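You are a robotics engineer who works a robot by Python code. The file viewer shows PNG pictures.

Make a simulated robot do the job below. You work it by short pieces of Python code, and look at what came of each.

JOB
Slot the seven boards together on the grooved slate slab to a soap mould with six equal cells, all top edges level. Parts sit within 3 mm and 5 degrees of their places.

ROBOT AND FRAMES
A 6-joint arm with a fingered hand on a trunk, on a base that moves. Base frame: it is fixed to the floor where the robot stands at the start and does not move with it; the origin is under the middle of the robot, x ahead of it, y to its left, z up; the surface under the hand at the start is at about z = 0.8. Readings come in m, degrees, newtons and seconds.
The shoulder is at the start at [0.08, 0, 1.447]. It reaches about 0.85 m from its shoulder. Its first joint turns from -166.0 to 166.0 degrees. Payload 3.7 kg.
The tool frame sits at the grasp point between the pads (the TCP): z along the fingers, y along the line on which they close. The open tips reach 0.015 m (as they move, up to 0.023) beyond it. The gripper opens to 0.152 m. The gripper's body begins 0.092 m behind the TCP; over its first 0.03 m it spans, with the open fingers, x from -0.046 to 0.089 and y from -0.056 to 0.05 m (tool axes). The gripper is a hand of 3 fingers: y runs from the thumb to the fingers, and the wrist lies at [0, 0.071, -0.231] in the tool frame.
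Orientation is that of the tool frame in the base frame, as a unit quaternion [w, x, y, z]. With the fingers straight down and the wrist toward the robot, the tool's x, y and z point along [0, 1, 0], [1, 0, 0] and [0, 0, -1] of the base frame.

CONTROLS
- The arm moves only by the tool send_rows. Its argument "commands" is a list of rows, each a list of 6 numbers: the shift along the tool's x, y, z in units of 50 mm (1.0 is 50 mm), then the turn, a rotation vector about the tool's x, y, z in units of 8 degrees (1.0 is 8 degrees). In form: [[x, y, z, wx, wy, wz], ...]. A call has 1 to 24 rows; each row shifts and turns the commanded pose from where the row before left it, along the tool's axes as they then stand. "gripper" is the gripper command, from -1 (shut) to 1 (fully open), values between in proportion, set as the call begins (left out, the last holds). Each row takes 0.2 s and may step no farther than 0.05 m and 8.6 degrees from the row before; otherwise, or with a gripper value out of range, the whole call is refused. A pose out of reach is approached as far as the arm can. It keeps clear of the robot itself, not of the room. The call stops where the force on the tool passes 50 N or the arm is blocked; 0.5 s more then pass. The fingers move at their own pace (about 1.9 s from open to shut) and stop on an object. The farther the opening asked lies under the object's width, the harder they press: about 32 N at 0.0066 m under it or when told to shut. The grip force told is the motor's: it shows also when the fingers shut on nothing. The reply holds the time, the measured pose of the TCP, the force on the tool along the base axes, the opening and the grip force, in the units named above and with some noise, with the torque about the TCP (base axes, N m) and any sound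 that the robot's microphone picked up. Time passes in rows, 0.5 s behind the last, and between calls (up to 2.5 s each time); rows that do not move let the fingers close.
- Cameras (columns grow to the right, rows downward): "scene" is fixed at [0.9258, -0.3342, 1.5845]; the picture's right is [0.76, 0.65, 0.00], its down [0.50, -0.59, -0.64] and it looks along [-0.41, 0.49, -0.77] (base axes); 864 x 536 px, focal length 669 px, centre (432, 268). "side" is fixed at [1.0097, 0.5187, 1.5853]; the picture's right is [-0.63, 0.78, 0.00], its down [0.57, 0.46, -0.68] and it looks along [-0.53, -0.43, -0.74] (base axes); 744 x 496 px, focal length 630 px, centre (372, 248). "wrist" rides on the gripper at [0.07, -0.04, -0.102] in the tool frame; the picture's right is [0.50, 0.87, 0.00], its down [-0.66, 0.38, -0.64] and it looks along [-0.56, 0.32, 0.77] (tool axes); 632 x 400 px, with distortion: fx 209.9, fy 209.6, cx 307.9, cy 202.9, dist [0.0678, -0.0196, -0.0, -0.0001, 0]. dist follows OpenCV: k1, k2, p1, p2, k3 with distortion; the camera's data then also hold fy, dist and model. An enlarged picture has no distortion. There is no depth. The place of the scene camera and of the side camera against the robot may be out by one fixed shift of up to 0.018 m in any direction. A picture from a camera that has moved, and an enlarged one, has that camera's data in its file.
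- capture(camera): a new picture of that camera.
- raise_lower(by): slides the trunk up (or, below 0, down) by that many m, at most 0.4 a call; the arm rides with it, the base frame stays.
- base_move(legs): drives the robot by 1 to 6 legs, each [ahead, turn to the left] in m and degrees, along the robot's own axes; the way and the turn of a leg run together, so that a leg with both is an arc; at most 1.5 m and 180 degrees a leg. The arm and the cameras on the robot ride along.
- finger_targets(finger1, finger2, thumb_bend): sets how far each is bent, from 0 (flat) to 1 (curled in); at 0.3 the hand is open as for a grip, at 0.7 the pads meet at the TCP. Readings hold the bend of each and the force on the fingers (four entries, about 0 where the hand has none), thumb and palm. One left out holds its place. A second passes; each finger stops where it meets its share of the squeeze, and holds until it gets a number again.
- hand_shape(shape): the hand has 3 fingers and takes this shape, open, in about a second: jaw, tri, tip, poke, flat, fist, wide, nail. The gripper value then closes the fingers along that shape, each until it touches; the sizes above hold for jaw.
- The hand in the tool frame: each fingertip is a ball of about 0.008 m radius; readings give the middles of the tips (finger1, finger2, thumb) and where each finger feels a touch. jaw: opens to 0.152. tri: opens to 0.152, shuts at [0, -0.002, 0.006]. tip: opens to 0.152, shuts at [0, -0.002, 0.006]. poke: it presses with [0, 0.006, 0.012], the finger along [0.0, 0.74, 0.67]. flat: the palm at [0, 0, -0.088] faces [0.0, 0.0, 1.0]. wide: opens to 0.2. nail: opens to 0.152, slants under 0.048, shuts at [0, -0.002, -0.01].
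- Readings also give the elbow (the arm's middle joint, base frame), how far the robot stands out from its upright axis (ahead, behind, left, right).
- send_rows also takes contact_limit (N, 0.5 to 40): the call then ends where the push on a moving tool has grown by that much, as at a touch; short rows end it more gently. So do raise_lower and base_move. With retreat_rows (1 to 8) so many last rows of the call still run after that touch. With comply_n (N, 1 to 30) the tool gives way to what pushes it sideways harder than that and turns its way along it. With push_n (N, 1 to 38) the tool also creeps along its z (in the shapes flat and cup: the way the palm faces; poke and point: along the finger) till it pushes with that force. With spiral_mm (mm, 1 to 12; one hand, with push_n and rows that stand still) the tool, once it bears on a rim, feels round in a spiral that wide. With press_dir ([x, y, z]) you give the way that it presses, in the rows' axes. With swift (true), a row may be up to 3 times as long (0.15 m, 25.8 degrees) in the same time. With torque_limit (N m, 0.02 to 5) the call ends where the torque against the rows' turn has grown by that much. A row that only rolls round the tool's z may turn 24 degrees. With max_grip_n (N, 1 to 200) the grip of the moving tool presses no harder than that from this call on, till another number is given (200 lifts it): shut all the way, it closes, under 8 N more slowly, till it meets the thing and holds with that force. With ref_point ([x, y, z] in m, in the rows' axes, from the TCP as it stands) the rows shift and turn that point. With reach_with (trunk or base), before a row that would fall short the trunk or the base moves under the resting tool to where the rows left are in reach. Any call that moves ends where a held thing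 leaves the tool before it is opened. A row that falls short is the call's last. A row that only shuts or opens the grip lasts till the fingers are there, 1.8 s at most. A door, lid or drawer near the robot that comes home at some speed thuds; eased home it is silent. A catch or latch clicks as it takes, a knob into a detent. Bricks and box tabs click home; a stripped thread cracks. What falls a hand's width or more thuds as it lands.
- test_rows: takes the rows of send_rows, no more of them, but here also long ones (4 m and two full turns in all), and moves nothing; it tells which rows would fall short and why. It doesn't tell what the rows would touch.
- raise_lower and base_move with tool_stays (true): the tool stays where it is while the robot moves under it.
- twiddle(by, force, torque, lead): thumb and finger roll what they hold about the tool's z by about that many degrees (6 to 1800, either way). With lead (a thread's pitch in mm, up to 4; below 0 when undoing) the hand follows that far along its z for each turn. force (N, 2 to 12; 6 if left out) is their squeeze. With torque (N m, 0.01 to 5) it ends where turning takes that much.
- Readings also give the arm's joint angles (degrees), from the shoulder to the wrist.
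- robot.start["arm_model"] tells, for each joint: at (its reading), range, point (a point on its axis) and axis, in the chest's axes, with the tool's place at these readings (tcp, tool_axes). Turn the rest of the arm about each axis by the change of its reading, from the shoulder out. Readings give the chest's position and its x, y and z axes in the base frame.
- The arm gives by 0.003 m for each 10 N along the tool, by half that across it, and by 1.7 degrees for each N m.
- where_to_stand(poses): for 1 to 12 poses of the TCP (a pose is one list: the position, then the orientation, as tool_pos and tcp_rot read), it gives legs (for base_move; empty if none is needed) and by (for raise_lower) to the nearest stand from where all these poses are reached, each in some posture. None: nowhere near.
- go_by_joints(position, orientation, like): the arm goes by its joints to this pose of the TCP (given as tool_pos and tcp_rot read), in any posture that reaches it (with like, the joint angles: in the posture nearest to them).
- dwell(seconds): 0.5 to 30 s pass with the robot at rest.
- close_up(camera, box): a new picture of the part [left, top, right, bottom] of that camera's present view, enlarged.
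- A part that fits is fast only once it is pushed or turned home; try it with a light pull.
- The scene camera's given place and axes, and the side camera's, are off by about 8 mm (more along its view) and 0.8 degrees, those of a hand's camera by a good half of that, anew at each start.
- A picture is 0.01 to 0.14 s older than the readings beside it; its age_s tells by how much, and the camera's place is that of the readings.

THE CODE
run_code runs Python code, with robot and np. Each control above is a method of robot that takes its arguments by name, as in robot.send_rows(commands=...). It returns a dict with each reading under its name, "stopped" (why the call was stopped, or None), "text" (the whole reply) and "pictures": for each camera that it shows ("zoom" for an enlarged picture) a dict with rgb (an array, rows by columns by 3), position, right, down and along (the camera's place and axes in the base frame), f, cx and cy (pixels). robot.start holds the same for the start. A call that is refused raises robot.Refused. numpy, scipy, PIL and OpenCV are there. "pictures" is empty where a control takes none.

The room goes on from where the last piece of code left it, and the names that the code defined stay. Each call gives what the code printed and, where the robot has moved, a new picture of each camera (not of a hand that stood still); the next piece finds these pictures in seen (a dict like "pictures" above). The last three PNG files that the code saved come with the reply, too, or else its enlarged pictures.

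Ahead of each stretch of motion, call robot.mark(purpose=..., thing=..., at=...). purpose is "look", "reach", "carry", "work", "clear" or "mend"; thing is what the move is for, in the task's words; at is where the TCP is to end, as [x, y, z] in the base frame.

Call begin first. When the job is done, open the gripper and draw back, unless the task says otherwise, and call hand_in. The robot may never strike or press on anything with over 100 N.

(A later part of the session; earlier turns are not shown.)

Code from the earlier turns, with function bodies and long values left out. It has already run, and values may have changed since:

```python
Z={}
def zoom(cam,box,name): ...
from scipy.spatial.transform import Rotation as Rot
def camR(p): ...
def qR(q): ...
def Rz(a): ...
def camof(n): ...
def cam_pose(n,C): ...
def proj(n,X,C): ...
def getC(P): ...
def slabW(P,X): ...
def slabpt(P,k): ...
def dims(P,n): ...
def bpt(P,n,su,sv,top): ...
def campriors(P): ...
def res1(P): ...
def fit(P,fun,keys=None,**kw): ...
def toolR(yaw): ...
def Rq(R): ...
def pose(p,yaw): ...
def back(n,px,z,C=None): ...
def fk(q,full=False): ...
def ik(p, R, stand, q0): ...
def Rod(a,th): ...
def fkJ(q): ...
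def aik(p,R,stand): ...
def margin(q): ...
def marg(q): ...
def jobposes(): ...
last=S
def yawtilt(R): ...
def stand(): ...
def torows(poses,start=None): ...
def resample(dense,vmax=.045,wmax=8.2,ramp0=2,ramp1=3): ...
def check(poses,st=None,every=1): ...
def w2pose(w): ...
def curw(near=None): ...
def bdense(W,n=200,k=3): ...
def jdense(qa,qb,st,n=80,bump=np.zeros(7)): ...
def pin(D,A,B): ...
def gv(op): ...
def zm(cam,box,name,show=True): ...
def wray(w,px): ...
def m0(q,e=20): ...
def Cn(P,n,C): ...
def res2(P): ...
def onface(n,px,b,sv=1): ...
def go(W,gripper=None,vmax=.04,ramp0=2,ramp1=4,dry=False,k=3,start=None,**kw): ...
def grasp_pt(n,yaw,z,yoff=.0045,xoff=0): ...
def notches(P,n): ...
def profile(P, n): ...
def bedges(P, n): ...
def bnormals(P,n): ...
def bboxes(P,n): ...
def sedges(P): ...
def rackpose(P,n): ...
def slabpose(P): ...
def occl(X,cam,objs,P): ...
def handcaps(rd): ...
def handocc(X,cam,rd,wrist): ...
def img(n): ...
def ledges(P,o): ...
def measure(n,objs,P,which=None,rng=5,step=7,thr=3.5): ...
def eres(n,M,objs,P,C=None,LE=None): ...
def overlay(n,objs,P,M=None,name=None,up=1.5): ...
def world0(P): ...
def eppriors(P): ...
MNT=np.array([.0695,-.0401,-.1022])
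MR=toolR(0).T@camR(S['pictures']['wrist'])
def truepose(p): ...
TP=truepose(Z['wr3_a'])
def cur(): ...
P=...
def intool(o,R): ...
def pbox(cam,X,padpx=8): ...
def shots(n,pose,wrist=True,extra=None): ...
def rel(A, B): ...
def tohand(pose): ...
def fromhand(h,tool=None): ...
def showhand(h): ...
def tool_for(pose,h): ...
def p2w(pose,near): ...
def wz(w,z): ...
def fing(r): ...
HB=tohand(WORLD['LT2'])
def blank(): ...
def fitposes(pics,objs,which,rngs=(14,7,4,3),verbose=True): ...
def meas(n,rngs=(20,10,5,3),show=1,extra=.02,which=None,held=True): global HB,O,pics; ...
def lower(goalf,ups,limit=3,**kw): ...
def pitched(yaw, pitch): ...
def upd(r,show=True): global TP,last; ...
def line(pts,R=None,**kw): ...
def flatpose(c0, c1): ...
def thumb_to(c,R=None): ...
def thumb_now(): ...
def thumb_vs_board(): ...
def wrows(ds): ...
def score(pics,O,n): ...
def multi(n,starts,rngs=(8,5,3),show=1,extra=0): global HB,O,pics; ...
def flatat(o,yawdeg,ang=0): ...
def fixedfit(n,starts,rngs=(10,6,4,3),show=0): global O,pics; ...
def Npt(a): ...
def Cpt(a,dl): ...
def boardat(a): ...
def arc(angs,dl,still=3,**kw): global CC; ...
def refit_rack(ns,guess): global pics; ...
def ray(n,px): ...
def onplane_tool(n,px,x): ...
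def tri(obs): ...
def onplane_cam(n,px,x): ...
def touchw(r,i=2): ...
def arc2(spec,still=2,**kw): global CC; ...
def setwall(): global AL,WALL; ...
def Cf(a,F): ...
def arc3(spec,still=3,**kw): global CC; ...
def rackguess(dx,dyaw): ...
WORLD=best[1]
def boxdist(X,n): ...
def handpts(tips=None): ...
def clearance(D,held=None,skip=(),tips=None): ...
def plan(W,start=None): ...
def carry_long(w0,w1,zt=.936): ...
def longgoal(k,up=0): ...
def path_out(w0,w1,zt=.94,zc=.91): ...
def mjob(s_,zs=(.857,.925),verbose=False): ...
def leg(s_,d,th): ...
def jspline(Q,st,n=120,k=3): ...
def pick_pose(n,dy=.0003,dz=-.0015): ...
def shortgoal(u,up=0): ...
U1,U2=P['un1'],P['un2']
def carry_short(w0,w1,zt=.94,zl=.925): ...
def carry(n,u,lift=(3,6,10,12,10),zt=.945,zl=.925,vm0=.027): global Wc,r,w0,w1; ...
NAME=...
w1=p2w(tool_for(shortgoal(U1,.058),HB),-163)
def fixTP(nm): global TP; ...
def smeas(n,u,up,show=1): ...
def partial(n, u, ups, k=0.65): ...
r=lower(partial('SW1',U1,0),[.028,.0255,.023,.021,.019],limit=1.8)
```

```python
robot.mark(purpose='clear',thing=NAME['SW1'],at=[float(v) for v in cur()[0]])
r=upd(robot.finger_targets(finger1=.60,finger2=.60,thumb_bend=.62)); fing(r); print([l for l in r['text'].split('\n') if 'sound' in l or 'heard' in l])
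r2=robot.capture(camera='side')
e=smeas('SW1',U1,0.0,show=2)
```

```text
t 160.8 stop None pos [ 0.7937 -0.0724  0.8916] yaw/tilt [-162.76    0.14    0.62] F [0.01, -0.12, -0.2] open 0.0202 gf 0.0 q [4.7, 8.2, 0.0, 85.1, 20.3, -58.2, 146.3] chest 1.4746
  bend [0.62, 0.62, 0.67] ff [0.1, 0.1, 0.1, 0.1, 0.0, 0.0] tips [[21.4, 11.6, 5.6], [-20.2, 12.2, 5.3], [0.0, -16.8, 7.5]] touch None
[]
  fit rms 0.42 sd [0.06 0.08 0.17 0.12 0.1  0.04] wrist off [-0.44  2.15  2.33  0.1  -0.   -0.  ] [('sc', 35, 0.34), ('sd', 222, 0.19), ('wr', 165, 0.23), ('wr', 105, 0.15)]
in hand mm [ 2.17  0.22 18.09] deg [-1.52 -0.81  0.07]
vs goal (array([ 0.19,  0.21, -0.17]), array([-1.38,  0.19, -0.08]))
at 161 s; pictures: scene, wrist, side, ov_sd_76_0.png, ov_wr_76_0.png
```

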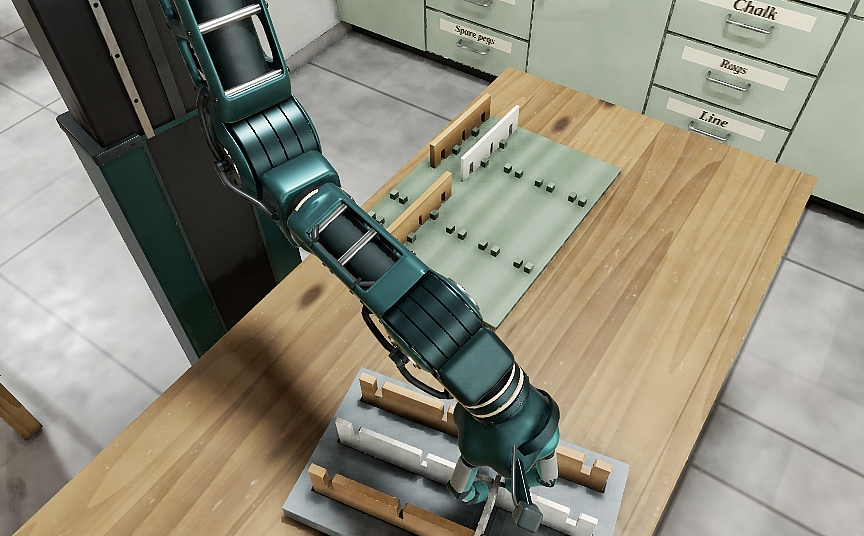

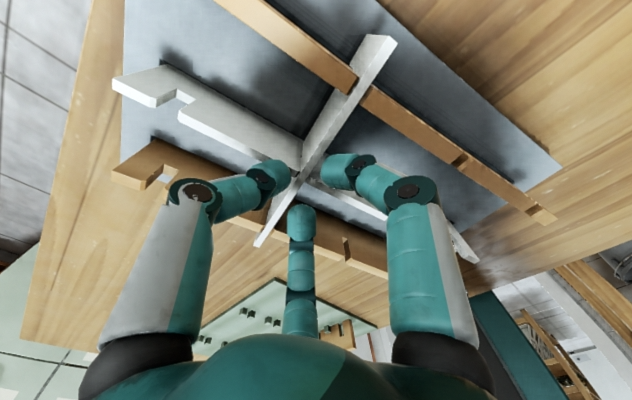

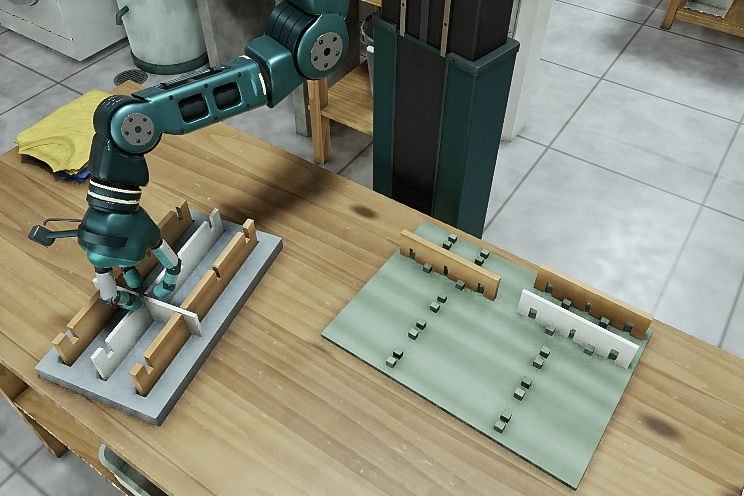

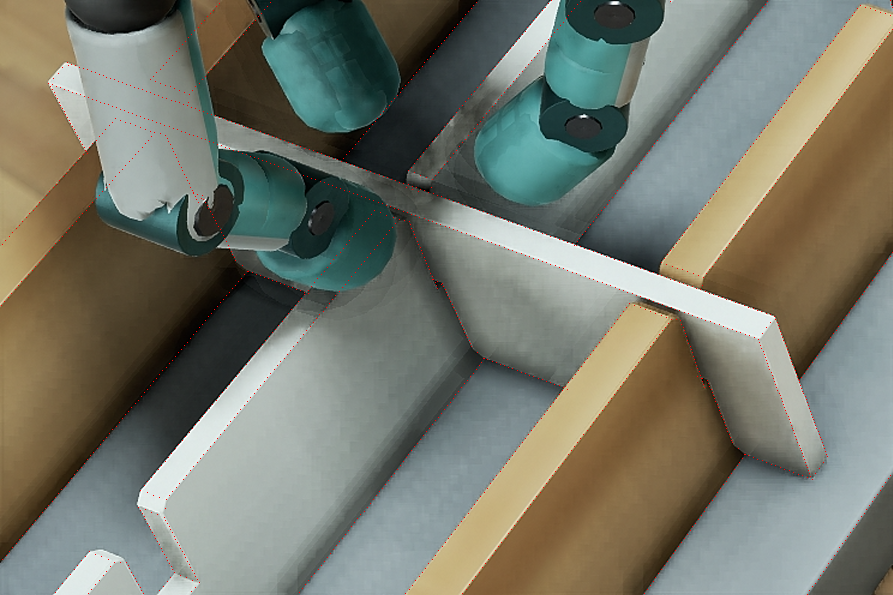

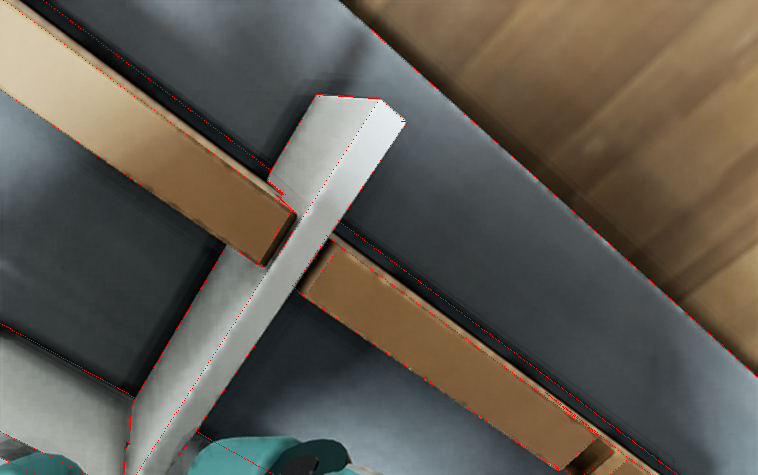

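```python
w0=curw(-163); wp=pick_pose('ST1',dy=.001); wh=wz(wp,.882); print(wp)
W=[wz(w0,.905),np.array([.785,-.055,.925,-155,0,0]),np.array([.70,.08,.92,-105,0,0]),np.array([.56,.195,.905,-40,0,0]),np.array([.455,.21,.89,-2,0,0]),wh]
clearance(plan(W)); poses=go(W,dry=True,vmax=.045,ramp0=2,ramp1=3); print(len(poses))
```

```text
[0.4379 0.2056 0.857  4.4355 0.     0.    ]
  clearance mm: {'hand-SW1': (np.float64(5.7), 0), 'hand-ST1': (np.float64(9.3), 99), 'hand-LT1': (np.float64(24.1), 0), 'hand-LT2': (np.float64(22.0), 0), 'hand-LW': (np.float64(0.9), 0)} of 100
0 [ 0.791 -0.067  0.905] [-161.    0.    1.] [  4.   8.   0.  89.  20. -61. 147.] 25
1 [ 0.784 -0.055  0.914] [-156.    0.    0.] [  3.   7.   0.  92.  23. -65. 143.] 29
2 [ 0.772 -0.035  0.919] [-148.    0.    0.] [  2.   5.   0.  95.  26. -69. 138.] 34
3 [ 0.759 -0.015  0.921] [-140.    0.    0.] [ -0.   4.   0.  97.  29. -73. 133.] 39
4 [0.746 0.005 0.922] [-132.    0.    0.] [ -3.   3.   0.  99.  31. -76. 128.] 39
5 [0.732 0.025 0.921] [-125.    0.    0.] [ -5.   2.   0. 100.  33. -79. 123.] 36
6 [0.718 0.044 0.921] [-117.    0.    0.] [ -8.   1.   0. 101.  35. -82. 119.] 33
7 [0.703 0.062 0.919] [-109.    0.    0.] [-10.  -0.   0. 102.  36. -84. 115.] 31
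8 [0.688 0.08  0.918] [-101.    0.    0.] [-13.  -1.   0. 102.  38. -87. 111.] 28
9 [0.673 0.096 0.917] [-93.   0.   0.] [-17.  -2.   0. 103.  39. -90. 107.] 25
10 [0.657 0.111 0.915] [-86.   0.   0.] [-20.  -2.   0. 103.  39. -92. 104.] 23
11 [0.64  0.126 0.913] [-78.   0.   0.] [-23.  -3.   0. 103.  40. -95. 100.] 20
12 [0.623 0.139 0.912] [-70.   0.   0.] [-27.  -3.   0. 103.  40. -97.  97.] 18
13 [0.606 0.152 0.91 ] [-62.   0.   0.] [-31.  -3.   0. 103.  41. -99.  94.] 16
14 [0.588 0.163 0.908] [-54.   0.   0.] [ -35.   -4.    0.  103.   41. -102.   90.] 13
15 [0.569 0.174 0.905] [-46.   0.   0.] [ -39.   -4.    0.  102.   40. -104.   87.] 11
16 [0.55  0.183 0.903] [-39.   0.   0.] [ -43.   -4.    0.  102.   40. -106.   84.] 9
17 [0.531 0.19  0.9  ] [-31.   0.   0.] [ -47.   -4.    0.  102.   40. -107.   81.] 8
18 [0.511 0.197 0.898] [-23.   0.   0.] [ -52.   -4.    0.  101.   39. -109.   78.] 6
19 [0.49  0.202 0.894] [-15.   0.   0.] [ -57.   -4.    0.  101.   39. -110.   75.] 5
20 [0.469 0.205 0.891] [-7.  0.  0.] [ -61.   -5.    0.  100.   38. -112.   72.] 3
21 [0.454 0.207 0.887] [-1.  0.  0.] [ -65.   -5.    0.   99.   37. -112.   69.] 3
22 [0.443 0.206 0.884] [2. 0. 0.] [ -68.   -5.    0.   99.   37. -113.   68.] 2
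23 [0.438 0.206 0.882] [4. 0. 0.] [ -69.   -5.    0.   99.   36. -113.   67.] 2
every row is in reach
fingertips at the last pose, as now bent (base frame): [[0.448, 0.224, 0.875], [0.451, 0.183, 0.875], [0.421, 0.201, 0.874]]
24
at 161 s; pictures: scene, wrist, side
```

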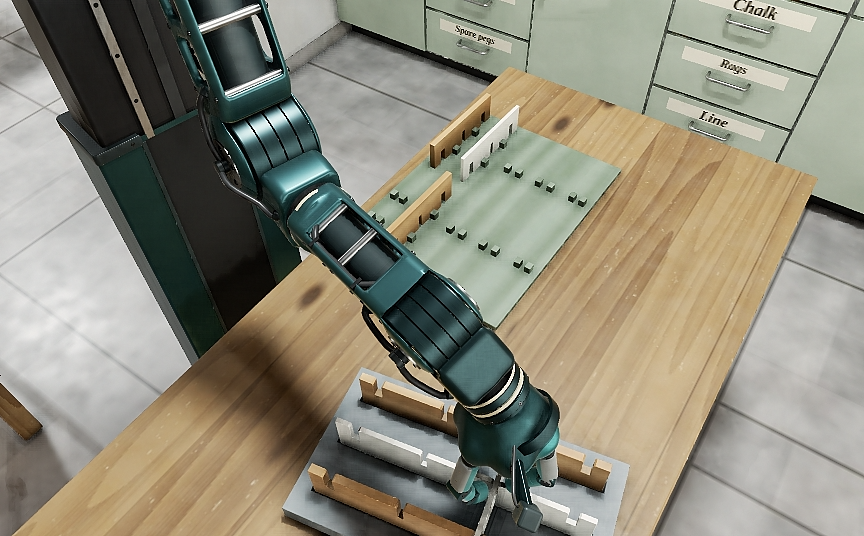

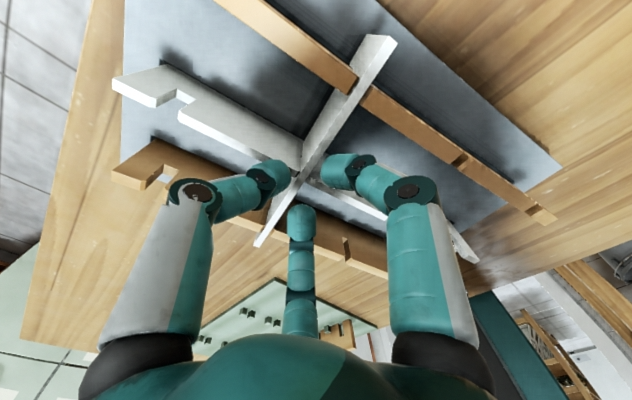

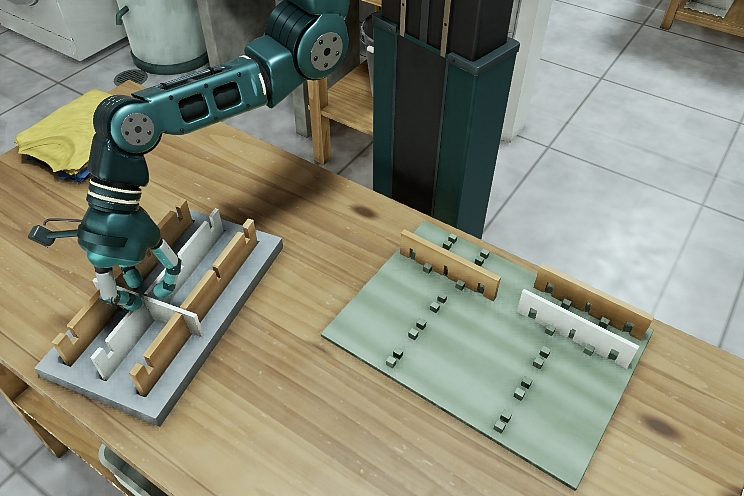

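```python
robot.mark(purpose='reach',thing=NAME['ST1'],at=[float(v) for v in wh[:3]])
r=go(W,vmax=.045,ramp0=2,ramp1=3,gripper=gv(.046),max_grip_n=5); fing(r)
old=WORLD['ST1']; meas('ST1',held=False,rngs=(16,8,5,3),show=1); print(rel(WORLD['ST1'],old))
```

```text
t 166.0 stop None pos [0.4361 0.2027 0.8813] yaw/tilt [ 4.66  0.13 -0.38] F [0.3, 0.5, 0.0] open 0.0446 gf 0.0 q [-68.7, -5.6, 0.0, 99.0, 36.2, -113.0, 66.6] chest 1.4746
  bend [0.58, 0.58, 0.58] ff [0.0, 0.1, 0.1, 0.0, 0.0, 0.0] tips [[26.5, 16.1, 6.5], [-27.6, 16.9, 5.8], [0.3, -31.1, 5.7]] touch None
  fit rms 0.3 sd [0.09 0.05 0.11 0.08 0.12 0.05] wrist off [-1.78 -1.5  -0.1  -0.09  0.06  0.15] [('sc', 199, 0.27), ('sd', 278, 0.26), ('wr', 210, 0.23), ('wr', 164, 0.26)]
in hand mm [ 3.15  4.24 22.63] deg [-0.3   0.35  0.24]
(array([0.01, 0.08, 0.08]), array([-0.21,  0.09, -0.01]))
at 166 s; pictures: scene, wrist, side, ov_sd_77_0.png
```

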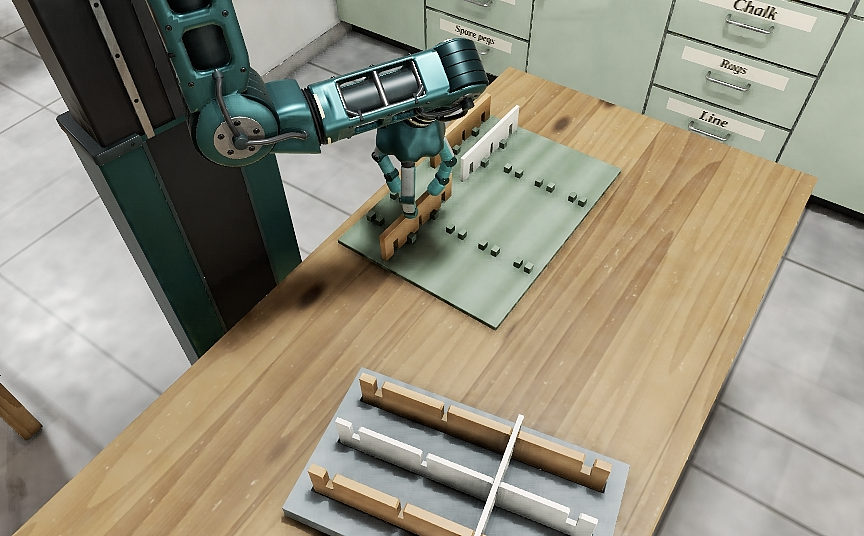

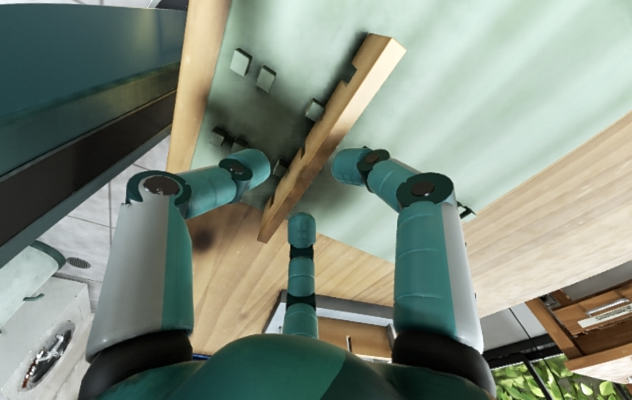

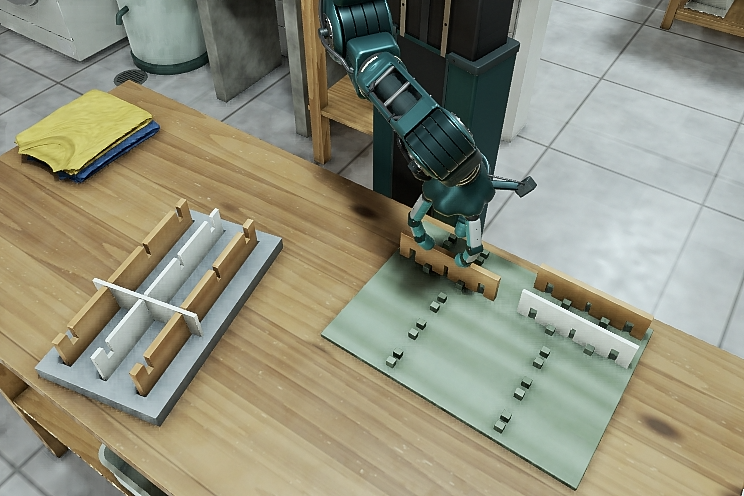

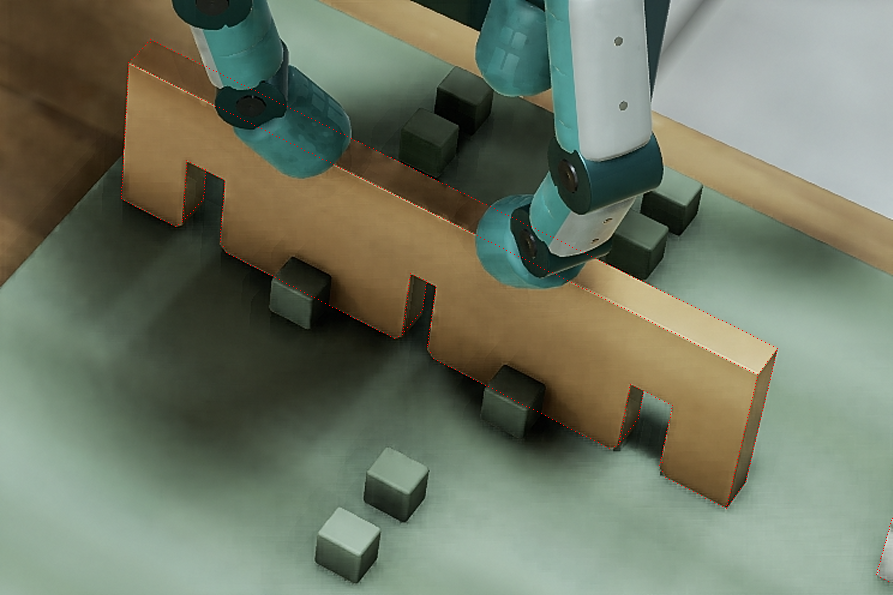

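```python
def grab(n,dy=.001,dz=-.0013):
    global r,w1
    w1=pick_pose(n,dy=dy,dz=dz)
    robot.mark(purpose='reach',thing=NAME[n],at=[float(v) for v in w1[:3]])
    r=go([wz(w1,w1[2]+.02),wz(w1,w1[2]+.011),w1],vmax=.012,ramp0=1,ramp1=2); fing(r)
    meas(n,held=False,rngs=(16,8,5,3),show=0)
    assert abs(HB[0][0])<.003 and abs(HB[0][1]-dy)<.002 and abs(HB[0][2]-dz)<.0012,'check'
    close(n)
def close(n):
    global r
    f_,t_=(.612,.70) if n[1]=='T' else (.652,.708)
    r=robot.finger_targets(finger1=f_,finger2=f_,thumb_bend=t_); fing(r)
    r=upd(robot.dwell(seconds=1.9)); fing(r)
    meas(n,held=False,rngs=(10,5,3),show=1)
grab('ST1')
```

```text
t 167.2 stop None pos [0.4403 0.2068 0.8544] yaw/tilt [4.53 0.14 0.34] F [1.1, -0.2, 0.4] open 0.0446 gf 0.0 q [-68.0, -4.6, 0.0, 92.4, 35.0, -108.4, 62.2] chest 1.4746
  bend [0.58, 0.58, 0.58] ff [0.1, 0.0, 0.0, 0.0, 0.0, 0.0] tips [[26.5, 16.1, 6.5], [-27.6, 16.9, 5.8], [0.3, -31.1, 5.7]] touch None
  fit rms 0.3 sd [0.11 0.05 0.15 0.11 0.11 0.08] wrist off [-1.51  0.64 -1.36 -0.06  0.01  0.07] [('sc', 175, 0.26), ('sd', 241, 0.25), ('wr', 192, 0.24), ('wr', 208, 0.25)]
in hand mm [-0.35 -0.34 -2.95] deg [-0.31 -0.34  0.13]
Traceback (most recent call last):
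  File "code108", line 15, in <module>
    grab('ST1')
    ~~~~^^^^^^^
  File "code108", line 7, in grab
    assert abs(HB[0][0])<.003 and abs(HB[0][1]-dy)<.002 and abs(HB[0][2]-dz)<.0012,'check'
           ^^^^^^^^^^^^^^^^^^^^^^^^^^^^^^^^^^^^^^^^^^^^^^^^^^^^^^^^^^^^^^^^^^^^^^^
AssertionError: check
at 167 s; pictures: scene, wrist, side, none.png
```

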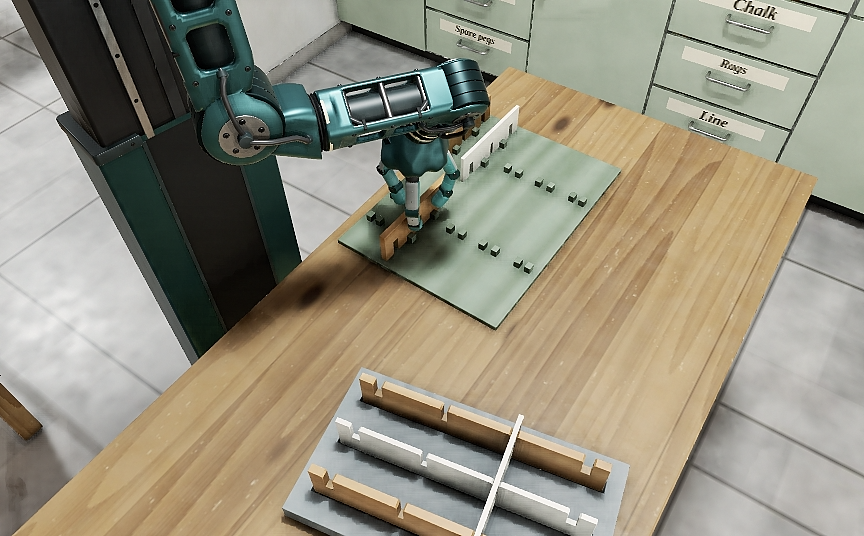

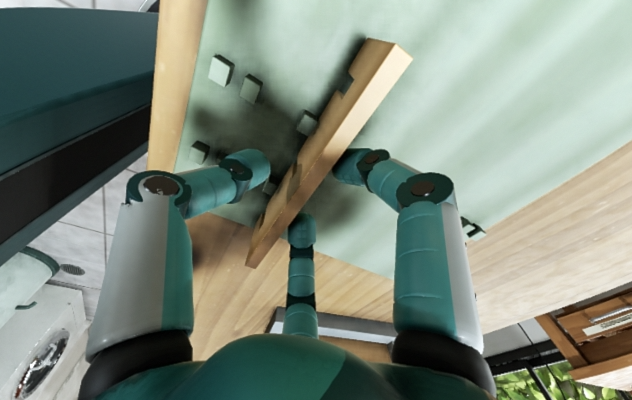

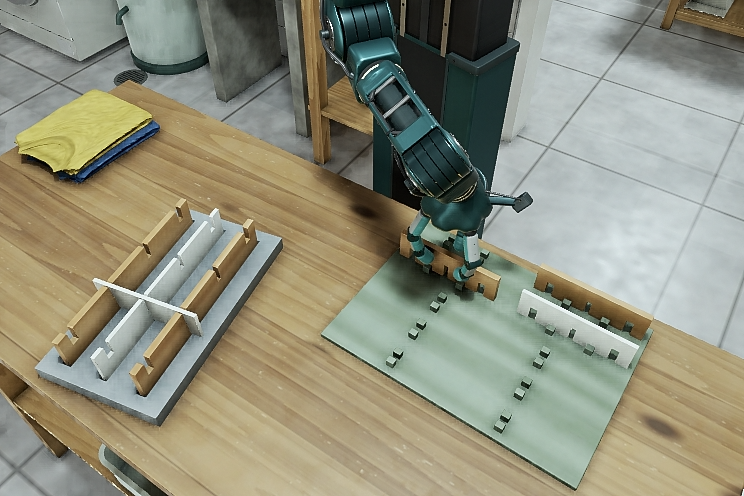

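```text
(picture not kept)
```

```python
close('ST1')
w0=curw(4); w1=p2w(tool_for(shortgoal(U2,.058),HB),-163); print(w0,w1)
w0l=wz(w0,w0[2]+.022)
Wc=[np.array([w0[0]+.012,w0[1],.888,-1,0,0]),np.array([.52,.19,.905,-32,0,0]),np.array([.66,.125,.945,-85,0,0]),np.array([.81,.02,.948,-140,0,0]),wz(w1,.945),w1]
clearance(plan(Wc,start=w0l),held='ST1'); poses=resample(bdense([w0l]+Wc),vmax=.033,ramp0=1,ramp1=3); check(poses,every=2); print(len(poses))
```

```text
bend [0.61, 0.61, 0.65] ff [0.0, 0.0, 0.0, 0.1, 0.1, 0.0] tips [[22.7, 12.5, 6.2], [-22.7, 11.9, 6.2], [0.0, -24.4, 9.3]] touch None
t 170.4 stop None pos [0.4401 0.2068 0.8545] yaw/tilt [4.52 0.14 0.35] F [-0.32, -0.09, -0.01] open 0.0174 gf 5.1 q [-68.0, -4.6, 0.0, 92.4, 35.0, -108.4, 62.2] chest 1.4746
  bend [0.61, 0.61, 0.7] ff [2.5, 2.6, 0.0, 0.0, 5.7, 0.1] tips [[22.9, 13.1, 5.9], [-22.7, 11.9, 6.2], [0.1, -9.8, 7.6]] touch [[0.0229, 0.0056, 0.0067], [-0.0223, 0.0063, 0.0064], [0.0001, -0.0038, 0.007]]
  fit rms 0.3 sd [0.11 0.05 0.15 0.1  0.11 0.08] wrist off [-1.45  0.48 -1.13 -0.06 -0.01  0.06] [('sc', 160, 0.26), ('sd', 258, 0.24), ('wr', 190, 0.11), ('wr', 147, 0.34)]
in hand mm [-0.35  1.89 -3.27] deg [ 2.72 -0.34  0.19]
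[0.439  0.2061 0.8555 4.5167 0.1396 0.3459] [   0.8762   -0.047     0.9283 -162.5776   -2.7169    0.338 ]
  clearance mm: {'board-LT1': (np.float64(8.7), 99), 'board-LT2': (np.float64(8.7), 99), 'board-LW': (np.float64(8.7), 99)} of 100
0 [0.448 0.205 0.883] [1. 0. 0.] [ -66.   -5.    0.   99.   37. -112.   68.] 3
2 [0.484 0.197 0.896] [-16.   0.   0.] [ -57.   -6.    0.  102.   39. -110.   76.] 5
4 [0.523 0.184 0.906] [-32.   0.   0.] [ -47.   -6.    0.  105.   40. -108.   83.] 7
6 [0.563 0.169 0.917] [-48.   0.   0.] [ -39.   -5.    0.  106.   41. -105.   90.] 10
8 [0.604 0.149 0.928] [-64.   0.   0.] [ -30.   -4.    0.  107.   41. -102.   97.] 13
10 [0.647 0.127 0.936] [-80.   0.   0.] [-23.  -2.   0. 107.  40. -97. 105.] 18
12 [0.69  0.101 0.942] [-96.  -0.   0.] [-17.   1.   0. 105.  38. -92. 113.] 23
14 [0.734 0.072 0.946] [-112.   -0.    0.] [-12.   5.   0. 101.  35. -86. 122.] 29
16 [0.778 0.04  0.947] [-128.   -0.    0.] [ -8.   9.   0.  96.  30. -79. 131.] 36
18 [0.823 0.003 0.946] [-144.   -1.    0.] [ -5.  15.   0.  88.  24. -72. 141.] 31
20 [ 0.863 -0.034  0.942] [-158.   -2.    0.] [ -2.  22.   0.  77.  17. -65. 151.] 21
22 [ 0.876 -0.047  0.928] [-163.   -3.    0.] [ -1.  24.   0.  70.  15. -60. 154.] 18
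23
at 170 s; pictures: scene, wrist, side, ov_sd_79_0.png
```

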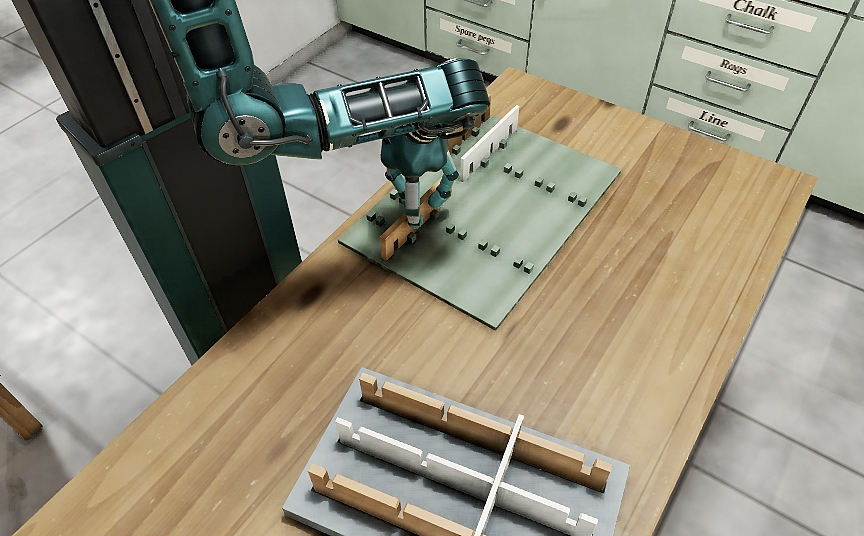

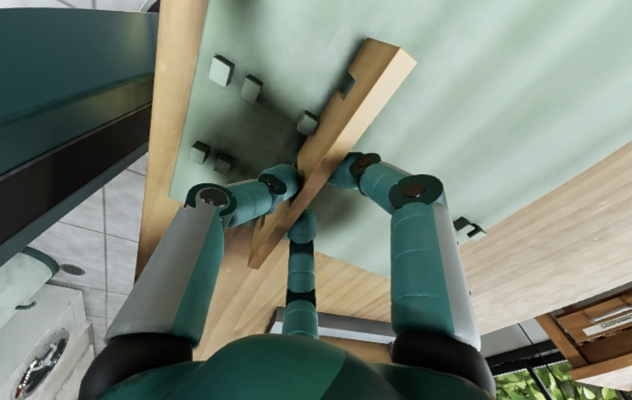

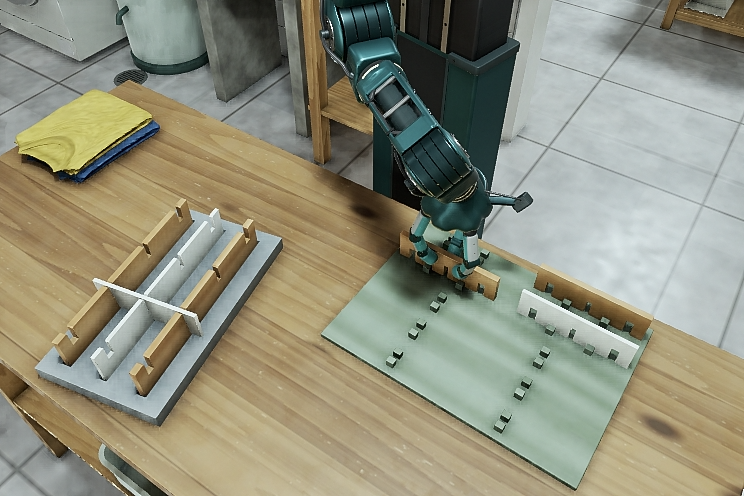

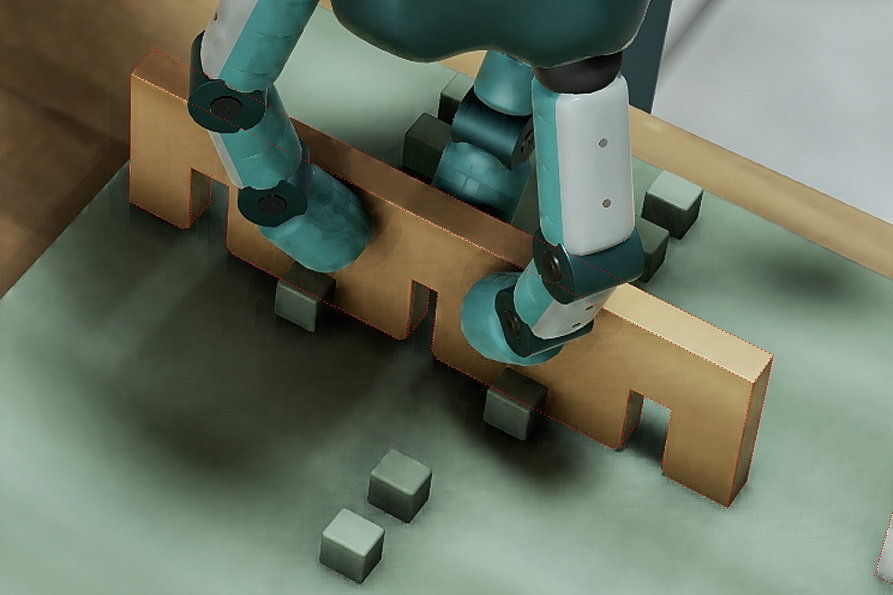

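```python
def carry2(n,u,lift,mids,vm0=.027):
    global r,w0,w1,Wc
    h0=HB
    w1=p2w(tool_for(shortgoal(u,.058),HB),-163)
    robot.mark(purpose='carry',thing=NAME[n],at=[float(v) for v in w1[:3]])
    r=upd(robot.send_rows(commands=wrows([[0,0,d_] for d_ in lift]))); fing(r)
    meas(n,rngs=(16,8,5,3),show=0)
    assert min(r['finger forces'][:2])>1. and abs(HB[0][2]-h0[0][2])<.0015
    w0=curw(4); w1=p2w(tool_for(shortgoal(u,.058),HB),-163)
    Wc=mids(w0,w1)+[wz(w1,.945),w1]; clearance(plan(Wc),held=n)
    for vm in np.arange(vm0,.044,.002):
        n_=len(resample(bdense([w0]+Wc),vmax=vm,ramp0=1,ramp1=3))
        if n_<=24: break
    print(vm,n_)
    r=go(Wc,vmax=vm,ramp0=1,ramp1=3); fing(r)
    h1=HB; meas(n,show=2,rngs=(24,12,6,3)); print('vs goal',rel(WORLD[n],shortgoal(u,0)))
carry2('ST1',U2,(3,6,9,6),lambda w0,w1:[np.array([w0[0]+.012,w0[1],.888,-1,0,0]),np.array([.52,.19,.905,-32,0,0]),np.array([.66,.125,.945,-85,0,0]),np.array([.81,.02,.948,-140,0,0])])
```

```text
t 171.4 stop None pos [0.4401 0.2061 0.8816] yaw/tilt [ 4.54 -0.05  0.46] F [0.1, -0.6, 0.3] open 0.0171 gf 5.8 q [-67.8, -5.2, 0.0, 98.5, 36.1, -112.9, 65.4] chest 1.4746
  bend [0.61, 0.61, 0.7] ff [2.5, 2.7, 0.0, 0.0, 5.3, 0.0] tips [[21.8, 13.0, 5.4], [-22.7, 11.9, 6.2], [0.1, -9.8, 7.6]] touch [[0.0224, 0.0066, 0.0059], [-0.0226, 0.0058, 0.0059], [0.0, -0.0049, 0.0066]]
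  fit rms 0.28 sd [0.11 0.05 0.13 0.09 0.1  0.07] wrist off [-0.88 -1.13  0.53 -0.15 -0.01  0.04] [('sc', 181, 0.26), ('sd', 267, 0.24), ('wr', 189, 0.21), ('wr', 139, 0.28)]
in hand mm [-0.29  1.98 -2.52] deg [1.23 0.12 0.13]
  clearance mm: {'board-LT1': (np.float64(8.7), 99), 'board-LT2': (np.float64(8.7), 99), 'board-LW': (np.float64(8.7), 99)} of 100
0.027 24
t 176.7 stop None pos [ 0.8783 -0.047   0.9305] yaw/tilt [-162.56   -1.39    0.08] F [0.5, -0.3, 0.0] open 0.0171 gf 4.9 q [-0.8, 23.8, 0.0, 71.0, 16.2, -59.5, 153.3] chest 1.4746
  bend [0.61, 0.61, 0.7] ff [2.5, 2.7, 0.1, 0.0, 5.2, 0.1] tips [[21.8, 13.0, 5.4], [-22.7, 11.9, 6.2], [0.1, -9.8, 7.6]] touch [[0.0216, 0.0059, 0.0068], [-0.0212, 0.0058, 0.0059], [-0.0003, -0.0045, 0.0067]]
  fit rms 0.47 sd [0.05 0.08 0.14 0.09 0.07 0.03] wrist off [ 0.48  2.65  1.31 -0.09  0.06  0.  ] [('sc', 17, 0.17), ('sd', 277, 0.21), ('wr', 184, 0.39), ('wr', 133, 0.19)]
in hand mm [-0.53  2.2  -2.65] deg [0.62 0.22 0.21]
vs goal (array([-1.4 ,  0.4 , 59.61]), array([-0.77, -0.3 , -0.01]))
at 177 s; pictures: scene, wrist, side, none.png, ov_sd_81_0.png, ov_wr_81_0.png
```

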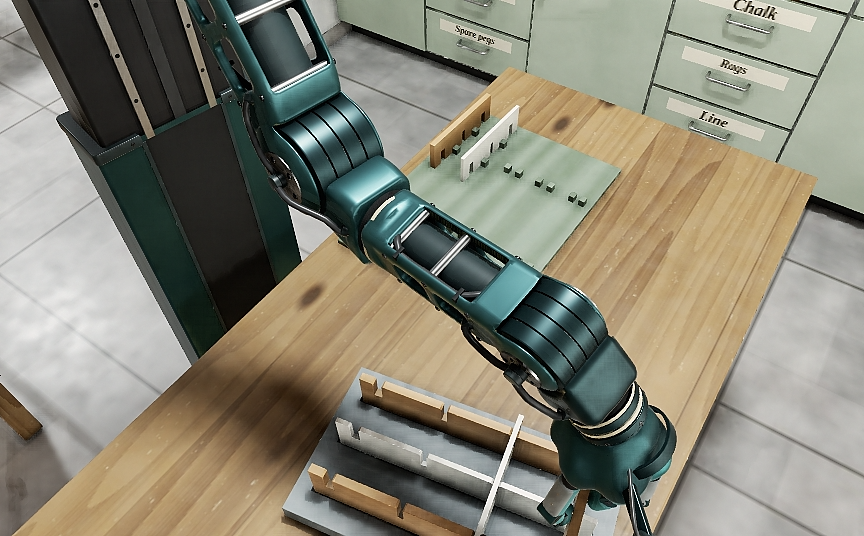

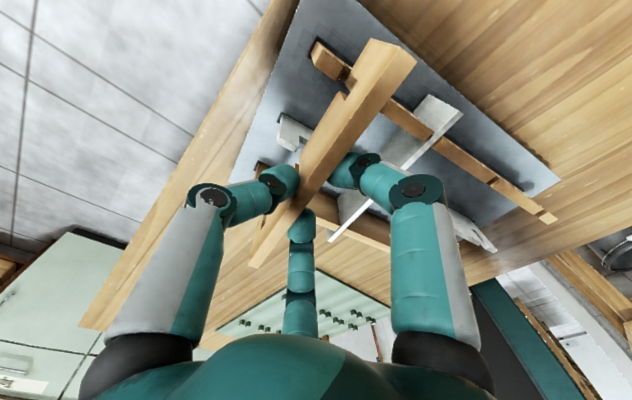

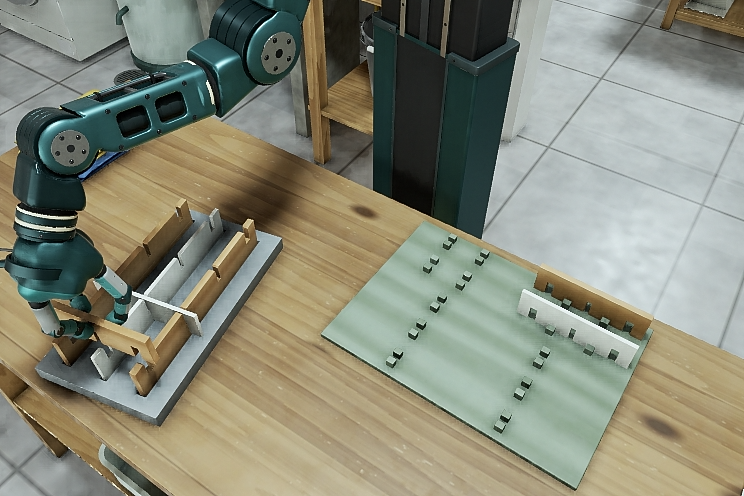

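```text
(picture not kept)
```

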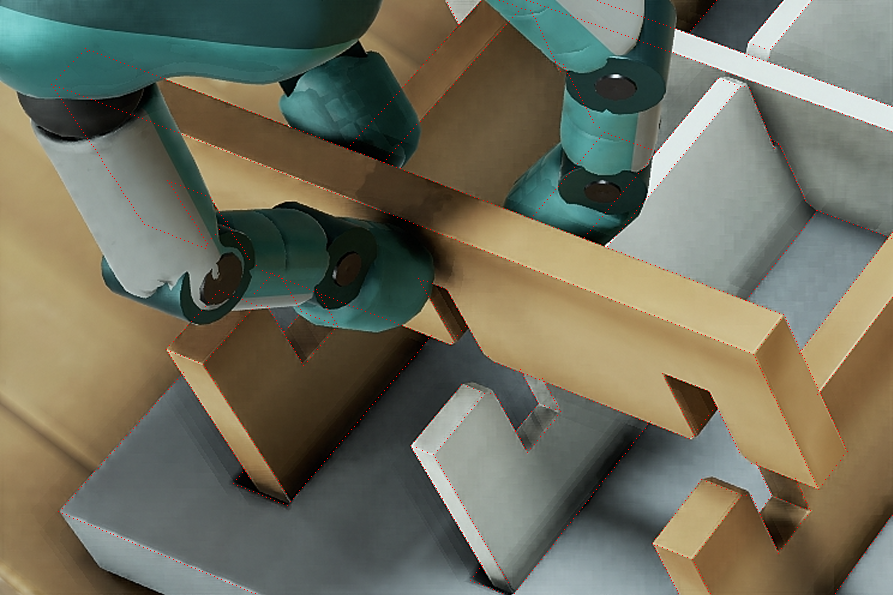

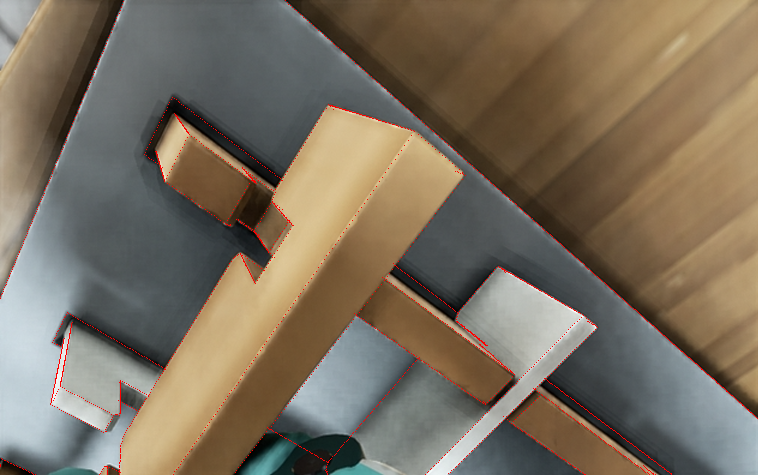

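```python
robot.mark(purpose='carry',thing=NAME['ST1'],at=[float(v) for v in tool_for(shortgoal(U2,.02),HB)[0]])
r=lower(partial('ST1',U2,0,k=.8),[.056,.050,.044,.038,.033,.030],limit=2.2); fing(r)
e=smeas('ST1',U2,.030,show=2)
```

```text
t 178.4 stop None pos [ 0.8783 -0.0495  0.8995] yaw/tilt [-162.56   -0.54   -0.25] F [0.8, -0.7, 0.0] open 0.0171 gf 5.2 q [-0.2, 24.1, 0.0, 63.5, 18.9, -52.1, 149.8] chest 1.4746
  bend [0.61, 0.61, 0.7] ff [2.6, 2.7, 0.1, 0.0, 5.1, 0.0] tips [[21.8, 13.0, 5.4], [-22.7, 11.9, 6.2], [0.1, -9.8, 7.6]] touch [[0.0219, 0.0056, 0.0063], [-0.0224, 0.0054, 0.0057], [0.0008, -0.0033, 0.0066]]
  fit rms 0.45 sd [0.06 0.08 0.16 0.1  0.07 0.04] wrist off [-0.45  3.06  2.66 -0.01 -0.02 -0.01] [('sc', 7, 0.26), ('sd', 245, 0.19), ('wr', 174, 0.26), ('wr', 128, 0.23)]
in hand mm [-0.76  2.03 -2.72] deg [0.53 0.22 0.2 ]
vs goal (array([-0.04,  0.12, 28.49]), array([-0.02,  0.02, -0.  ]))
at 178 s; pictures: scene, wrist, side, ov_sd_82_0.png, ov_wr_82_0.png
```

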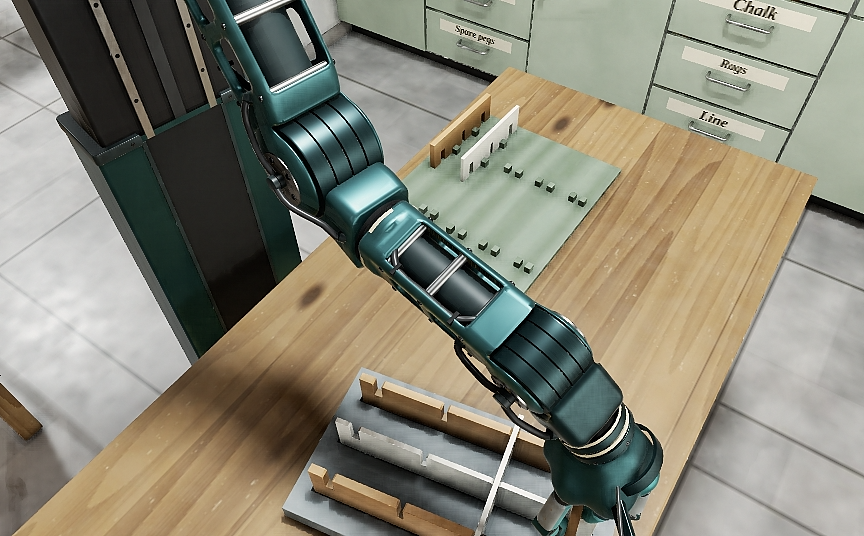

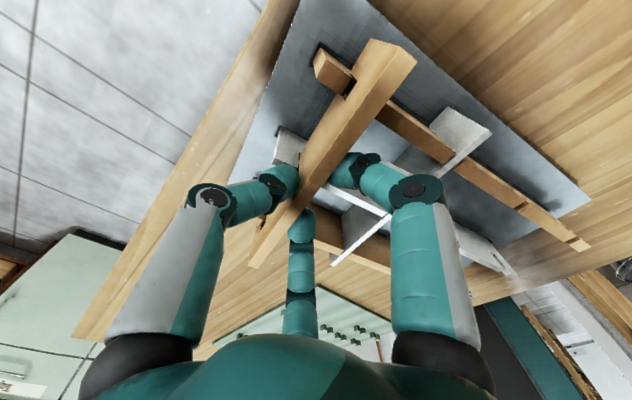

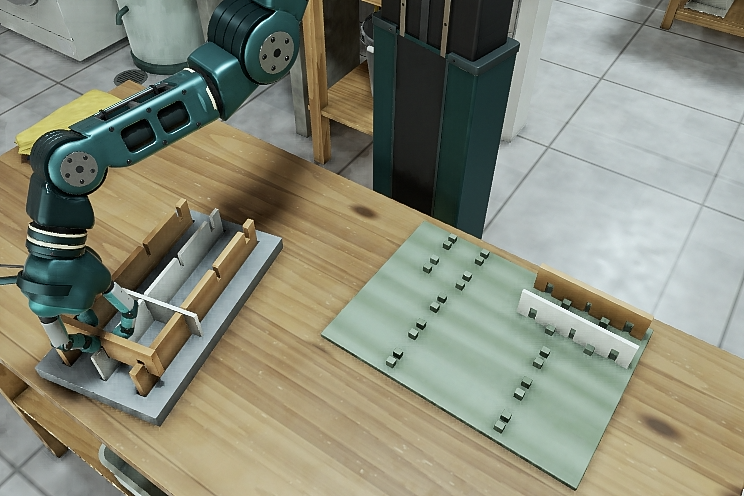

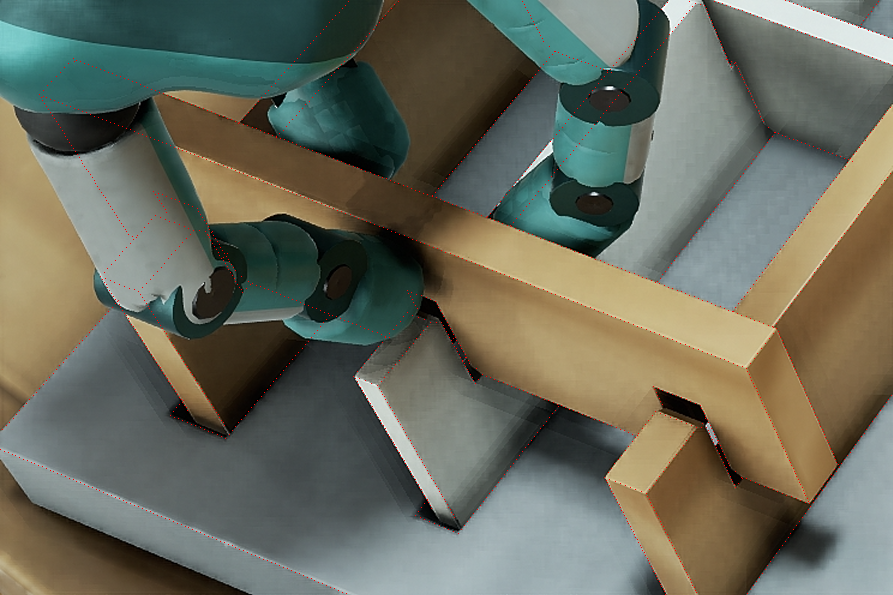

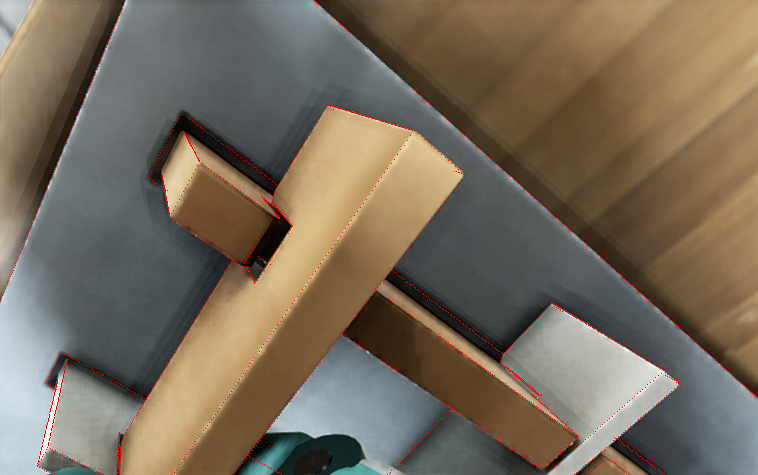

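```python
def finish(n,u):
    global r,e
    upz=.0173-HB[0][2]; u0=rel(WORLD[n],shortgoal(u,0))[0][2]/1e3
    r=lower(partial(n,u,0),list(np.linspace(u0,upz,5)[1:]),limit=2.2); fing(r)
    e=smeas(n,u,upz,show=0)
    assert e[0][2]<22 and max(abs(e[0][:2]))<1.5 and max(abs(e[1][1:]))<1.2,'check'
    robot.mark(purpose='clear',thing=NAME[n],at=[float(v) for v in cur()[0]])
    f_=.58 if n[1]=='T' else .60
    r=upd(robot.finger_targets(finger1=f_,finger2=f_,thumb_bend=.62)); fing(r)
    e=smeas(n,u,0.0,show=2)
finish('ST1',U2)
```

```text
t 179.7 stop None pos [ 0.8771 -0.048   0.891 ] yaw/tilt [-162.42   -0.46   -0.15] F [-0.8, -0.3, -1.1] open 0.0171 gf 5.5 q [-0.3, 24.2, 0.0, 61.3, 19.3, -50.1, 149.0] chest 1.4746
  bend [0.61, 0.61, 0.7] ff [2.6, 2.8, 0.0, 0.0, 5.3, 0.0] tips [[21.8, 13.0, 5.4], [-22.7, 11.9, 6.2], [0.1, -9.8, 7.6]] touch [[0.0226, 0.0061, 0.0056], [-0.0215, 0.0061, 0.0063], [0.001, -0.0035, 0.0062]]
  fit rms 0.52 sd [0.06 0.07 0.17 0.1  0.08 0.04] wrist off [-0.46  0.98  2.18 -0.15 -0.05  0.03] [('sc', 7, 0.38), ('sd', 233, 0.22), ('wr', 172, 0.2), ('wr', 123, 0.23)]
in hand mm [-0.56  2.04 -2.6 ] deg [0.55 0.5  0.29]
vs goal (array([-0.78, -0.41, 19.71]), array([ 0.09, -0.36,  0.04]))
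t 181.0 stop None pos [ 0.8771 -0.0481  0.8913] yaw/tilt [-162.5    -0.46   -0.17] F [0.18, -0.09, -0.07] open 0.028 gf 0.1 q [-0.3, 24.2, 0.0, 61.3, 19.4, -50.2, 149.0] chest 1.4746
  bend [0.57, 0.57, 0.65] ff [0.0, 0.0, 0.0, 0.1, 0.0, 0.0] tips [[27.2, 15.9, 6.4], [-28.1, 16.0, 6.0], [0.0, -16.6, 6.2]] touch None
  fit rms 0.39 sd [0.06 0.08 0.18 0.11 0.09 0.04] wrist off [-0.65  1.26  2.15 -0.07  0.    0.06] [('sc', 8, 0.35), ('sd', 247, 0.22), ('wr', 164, 0.32), ('wr', 105, 0.23)]
in hand mm [ 0.34  1.84 17.76] deg [0.48 0.09 0.27]
vs goal (array([ 0.01, -0.33, -0.24]), array([ 0.02,  0.08, -0.02]))
at 181 s; pictures: scene, wrist, side, none.png, ov_sd_84_0.png, ov_wr_84_0.png
```

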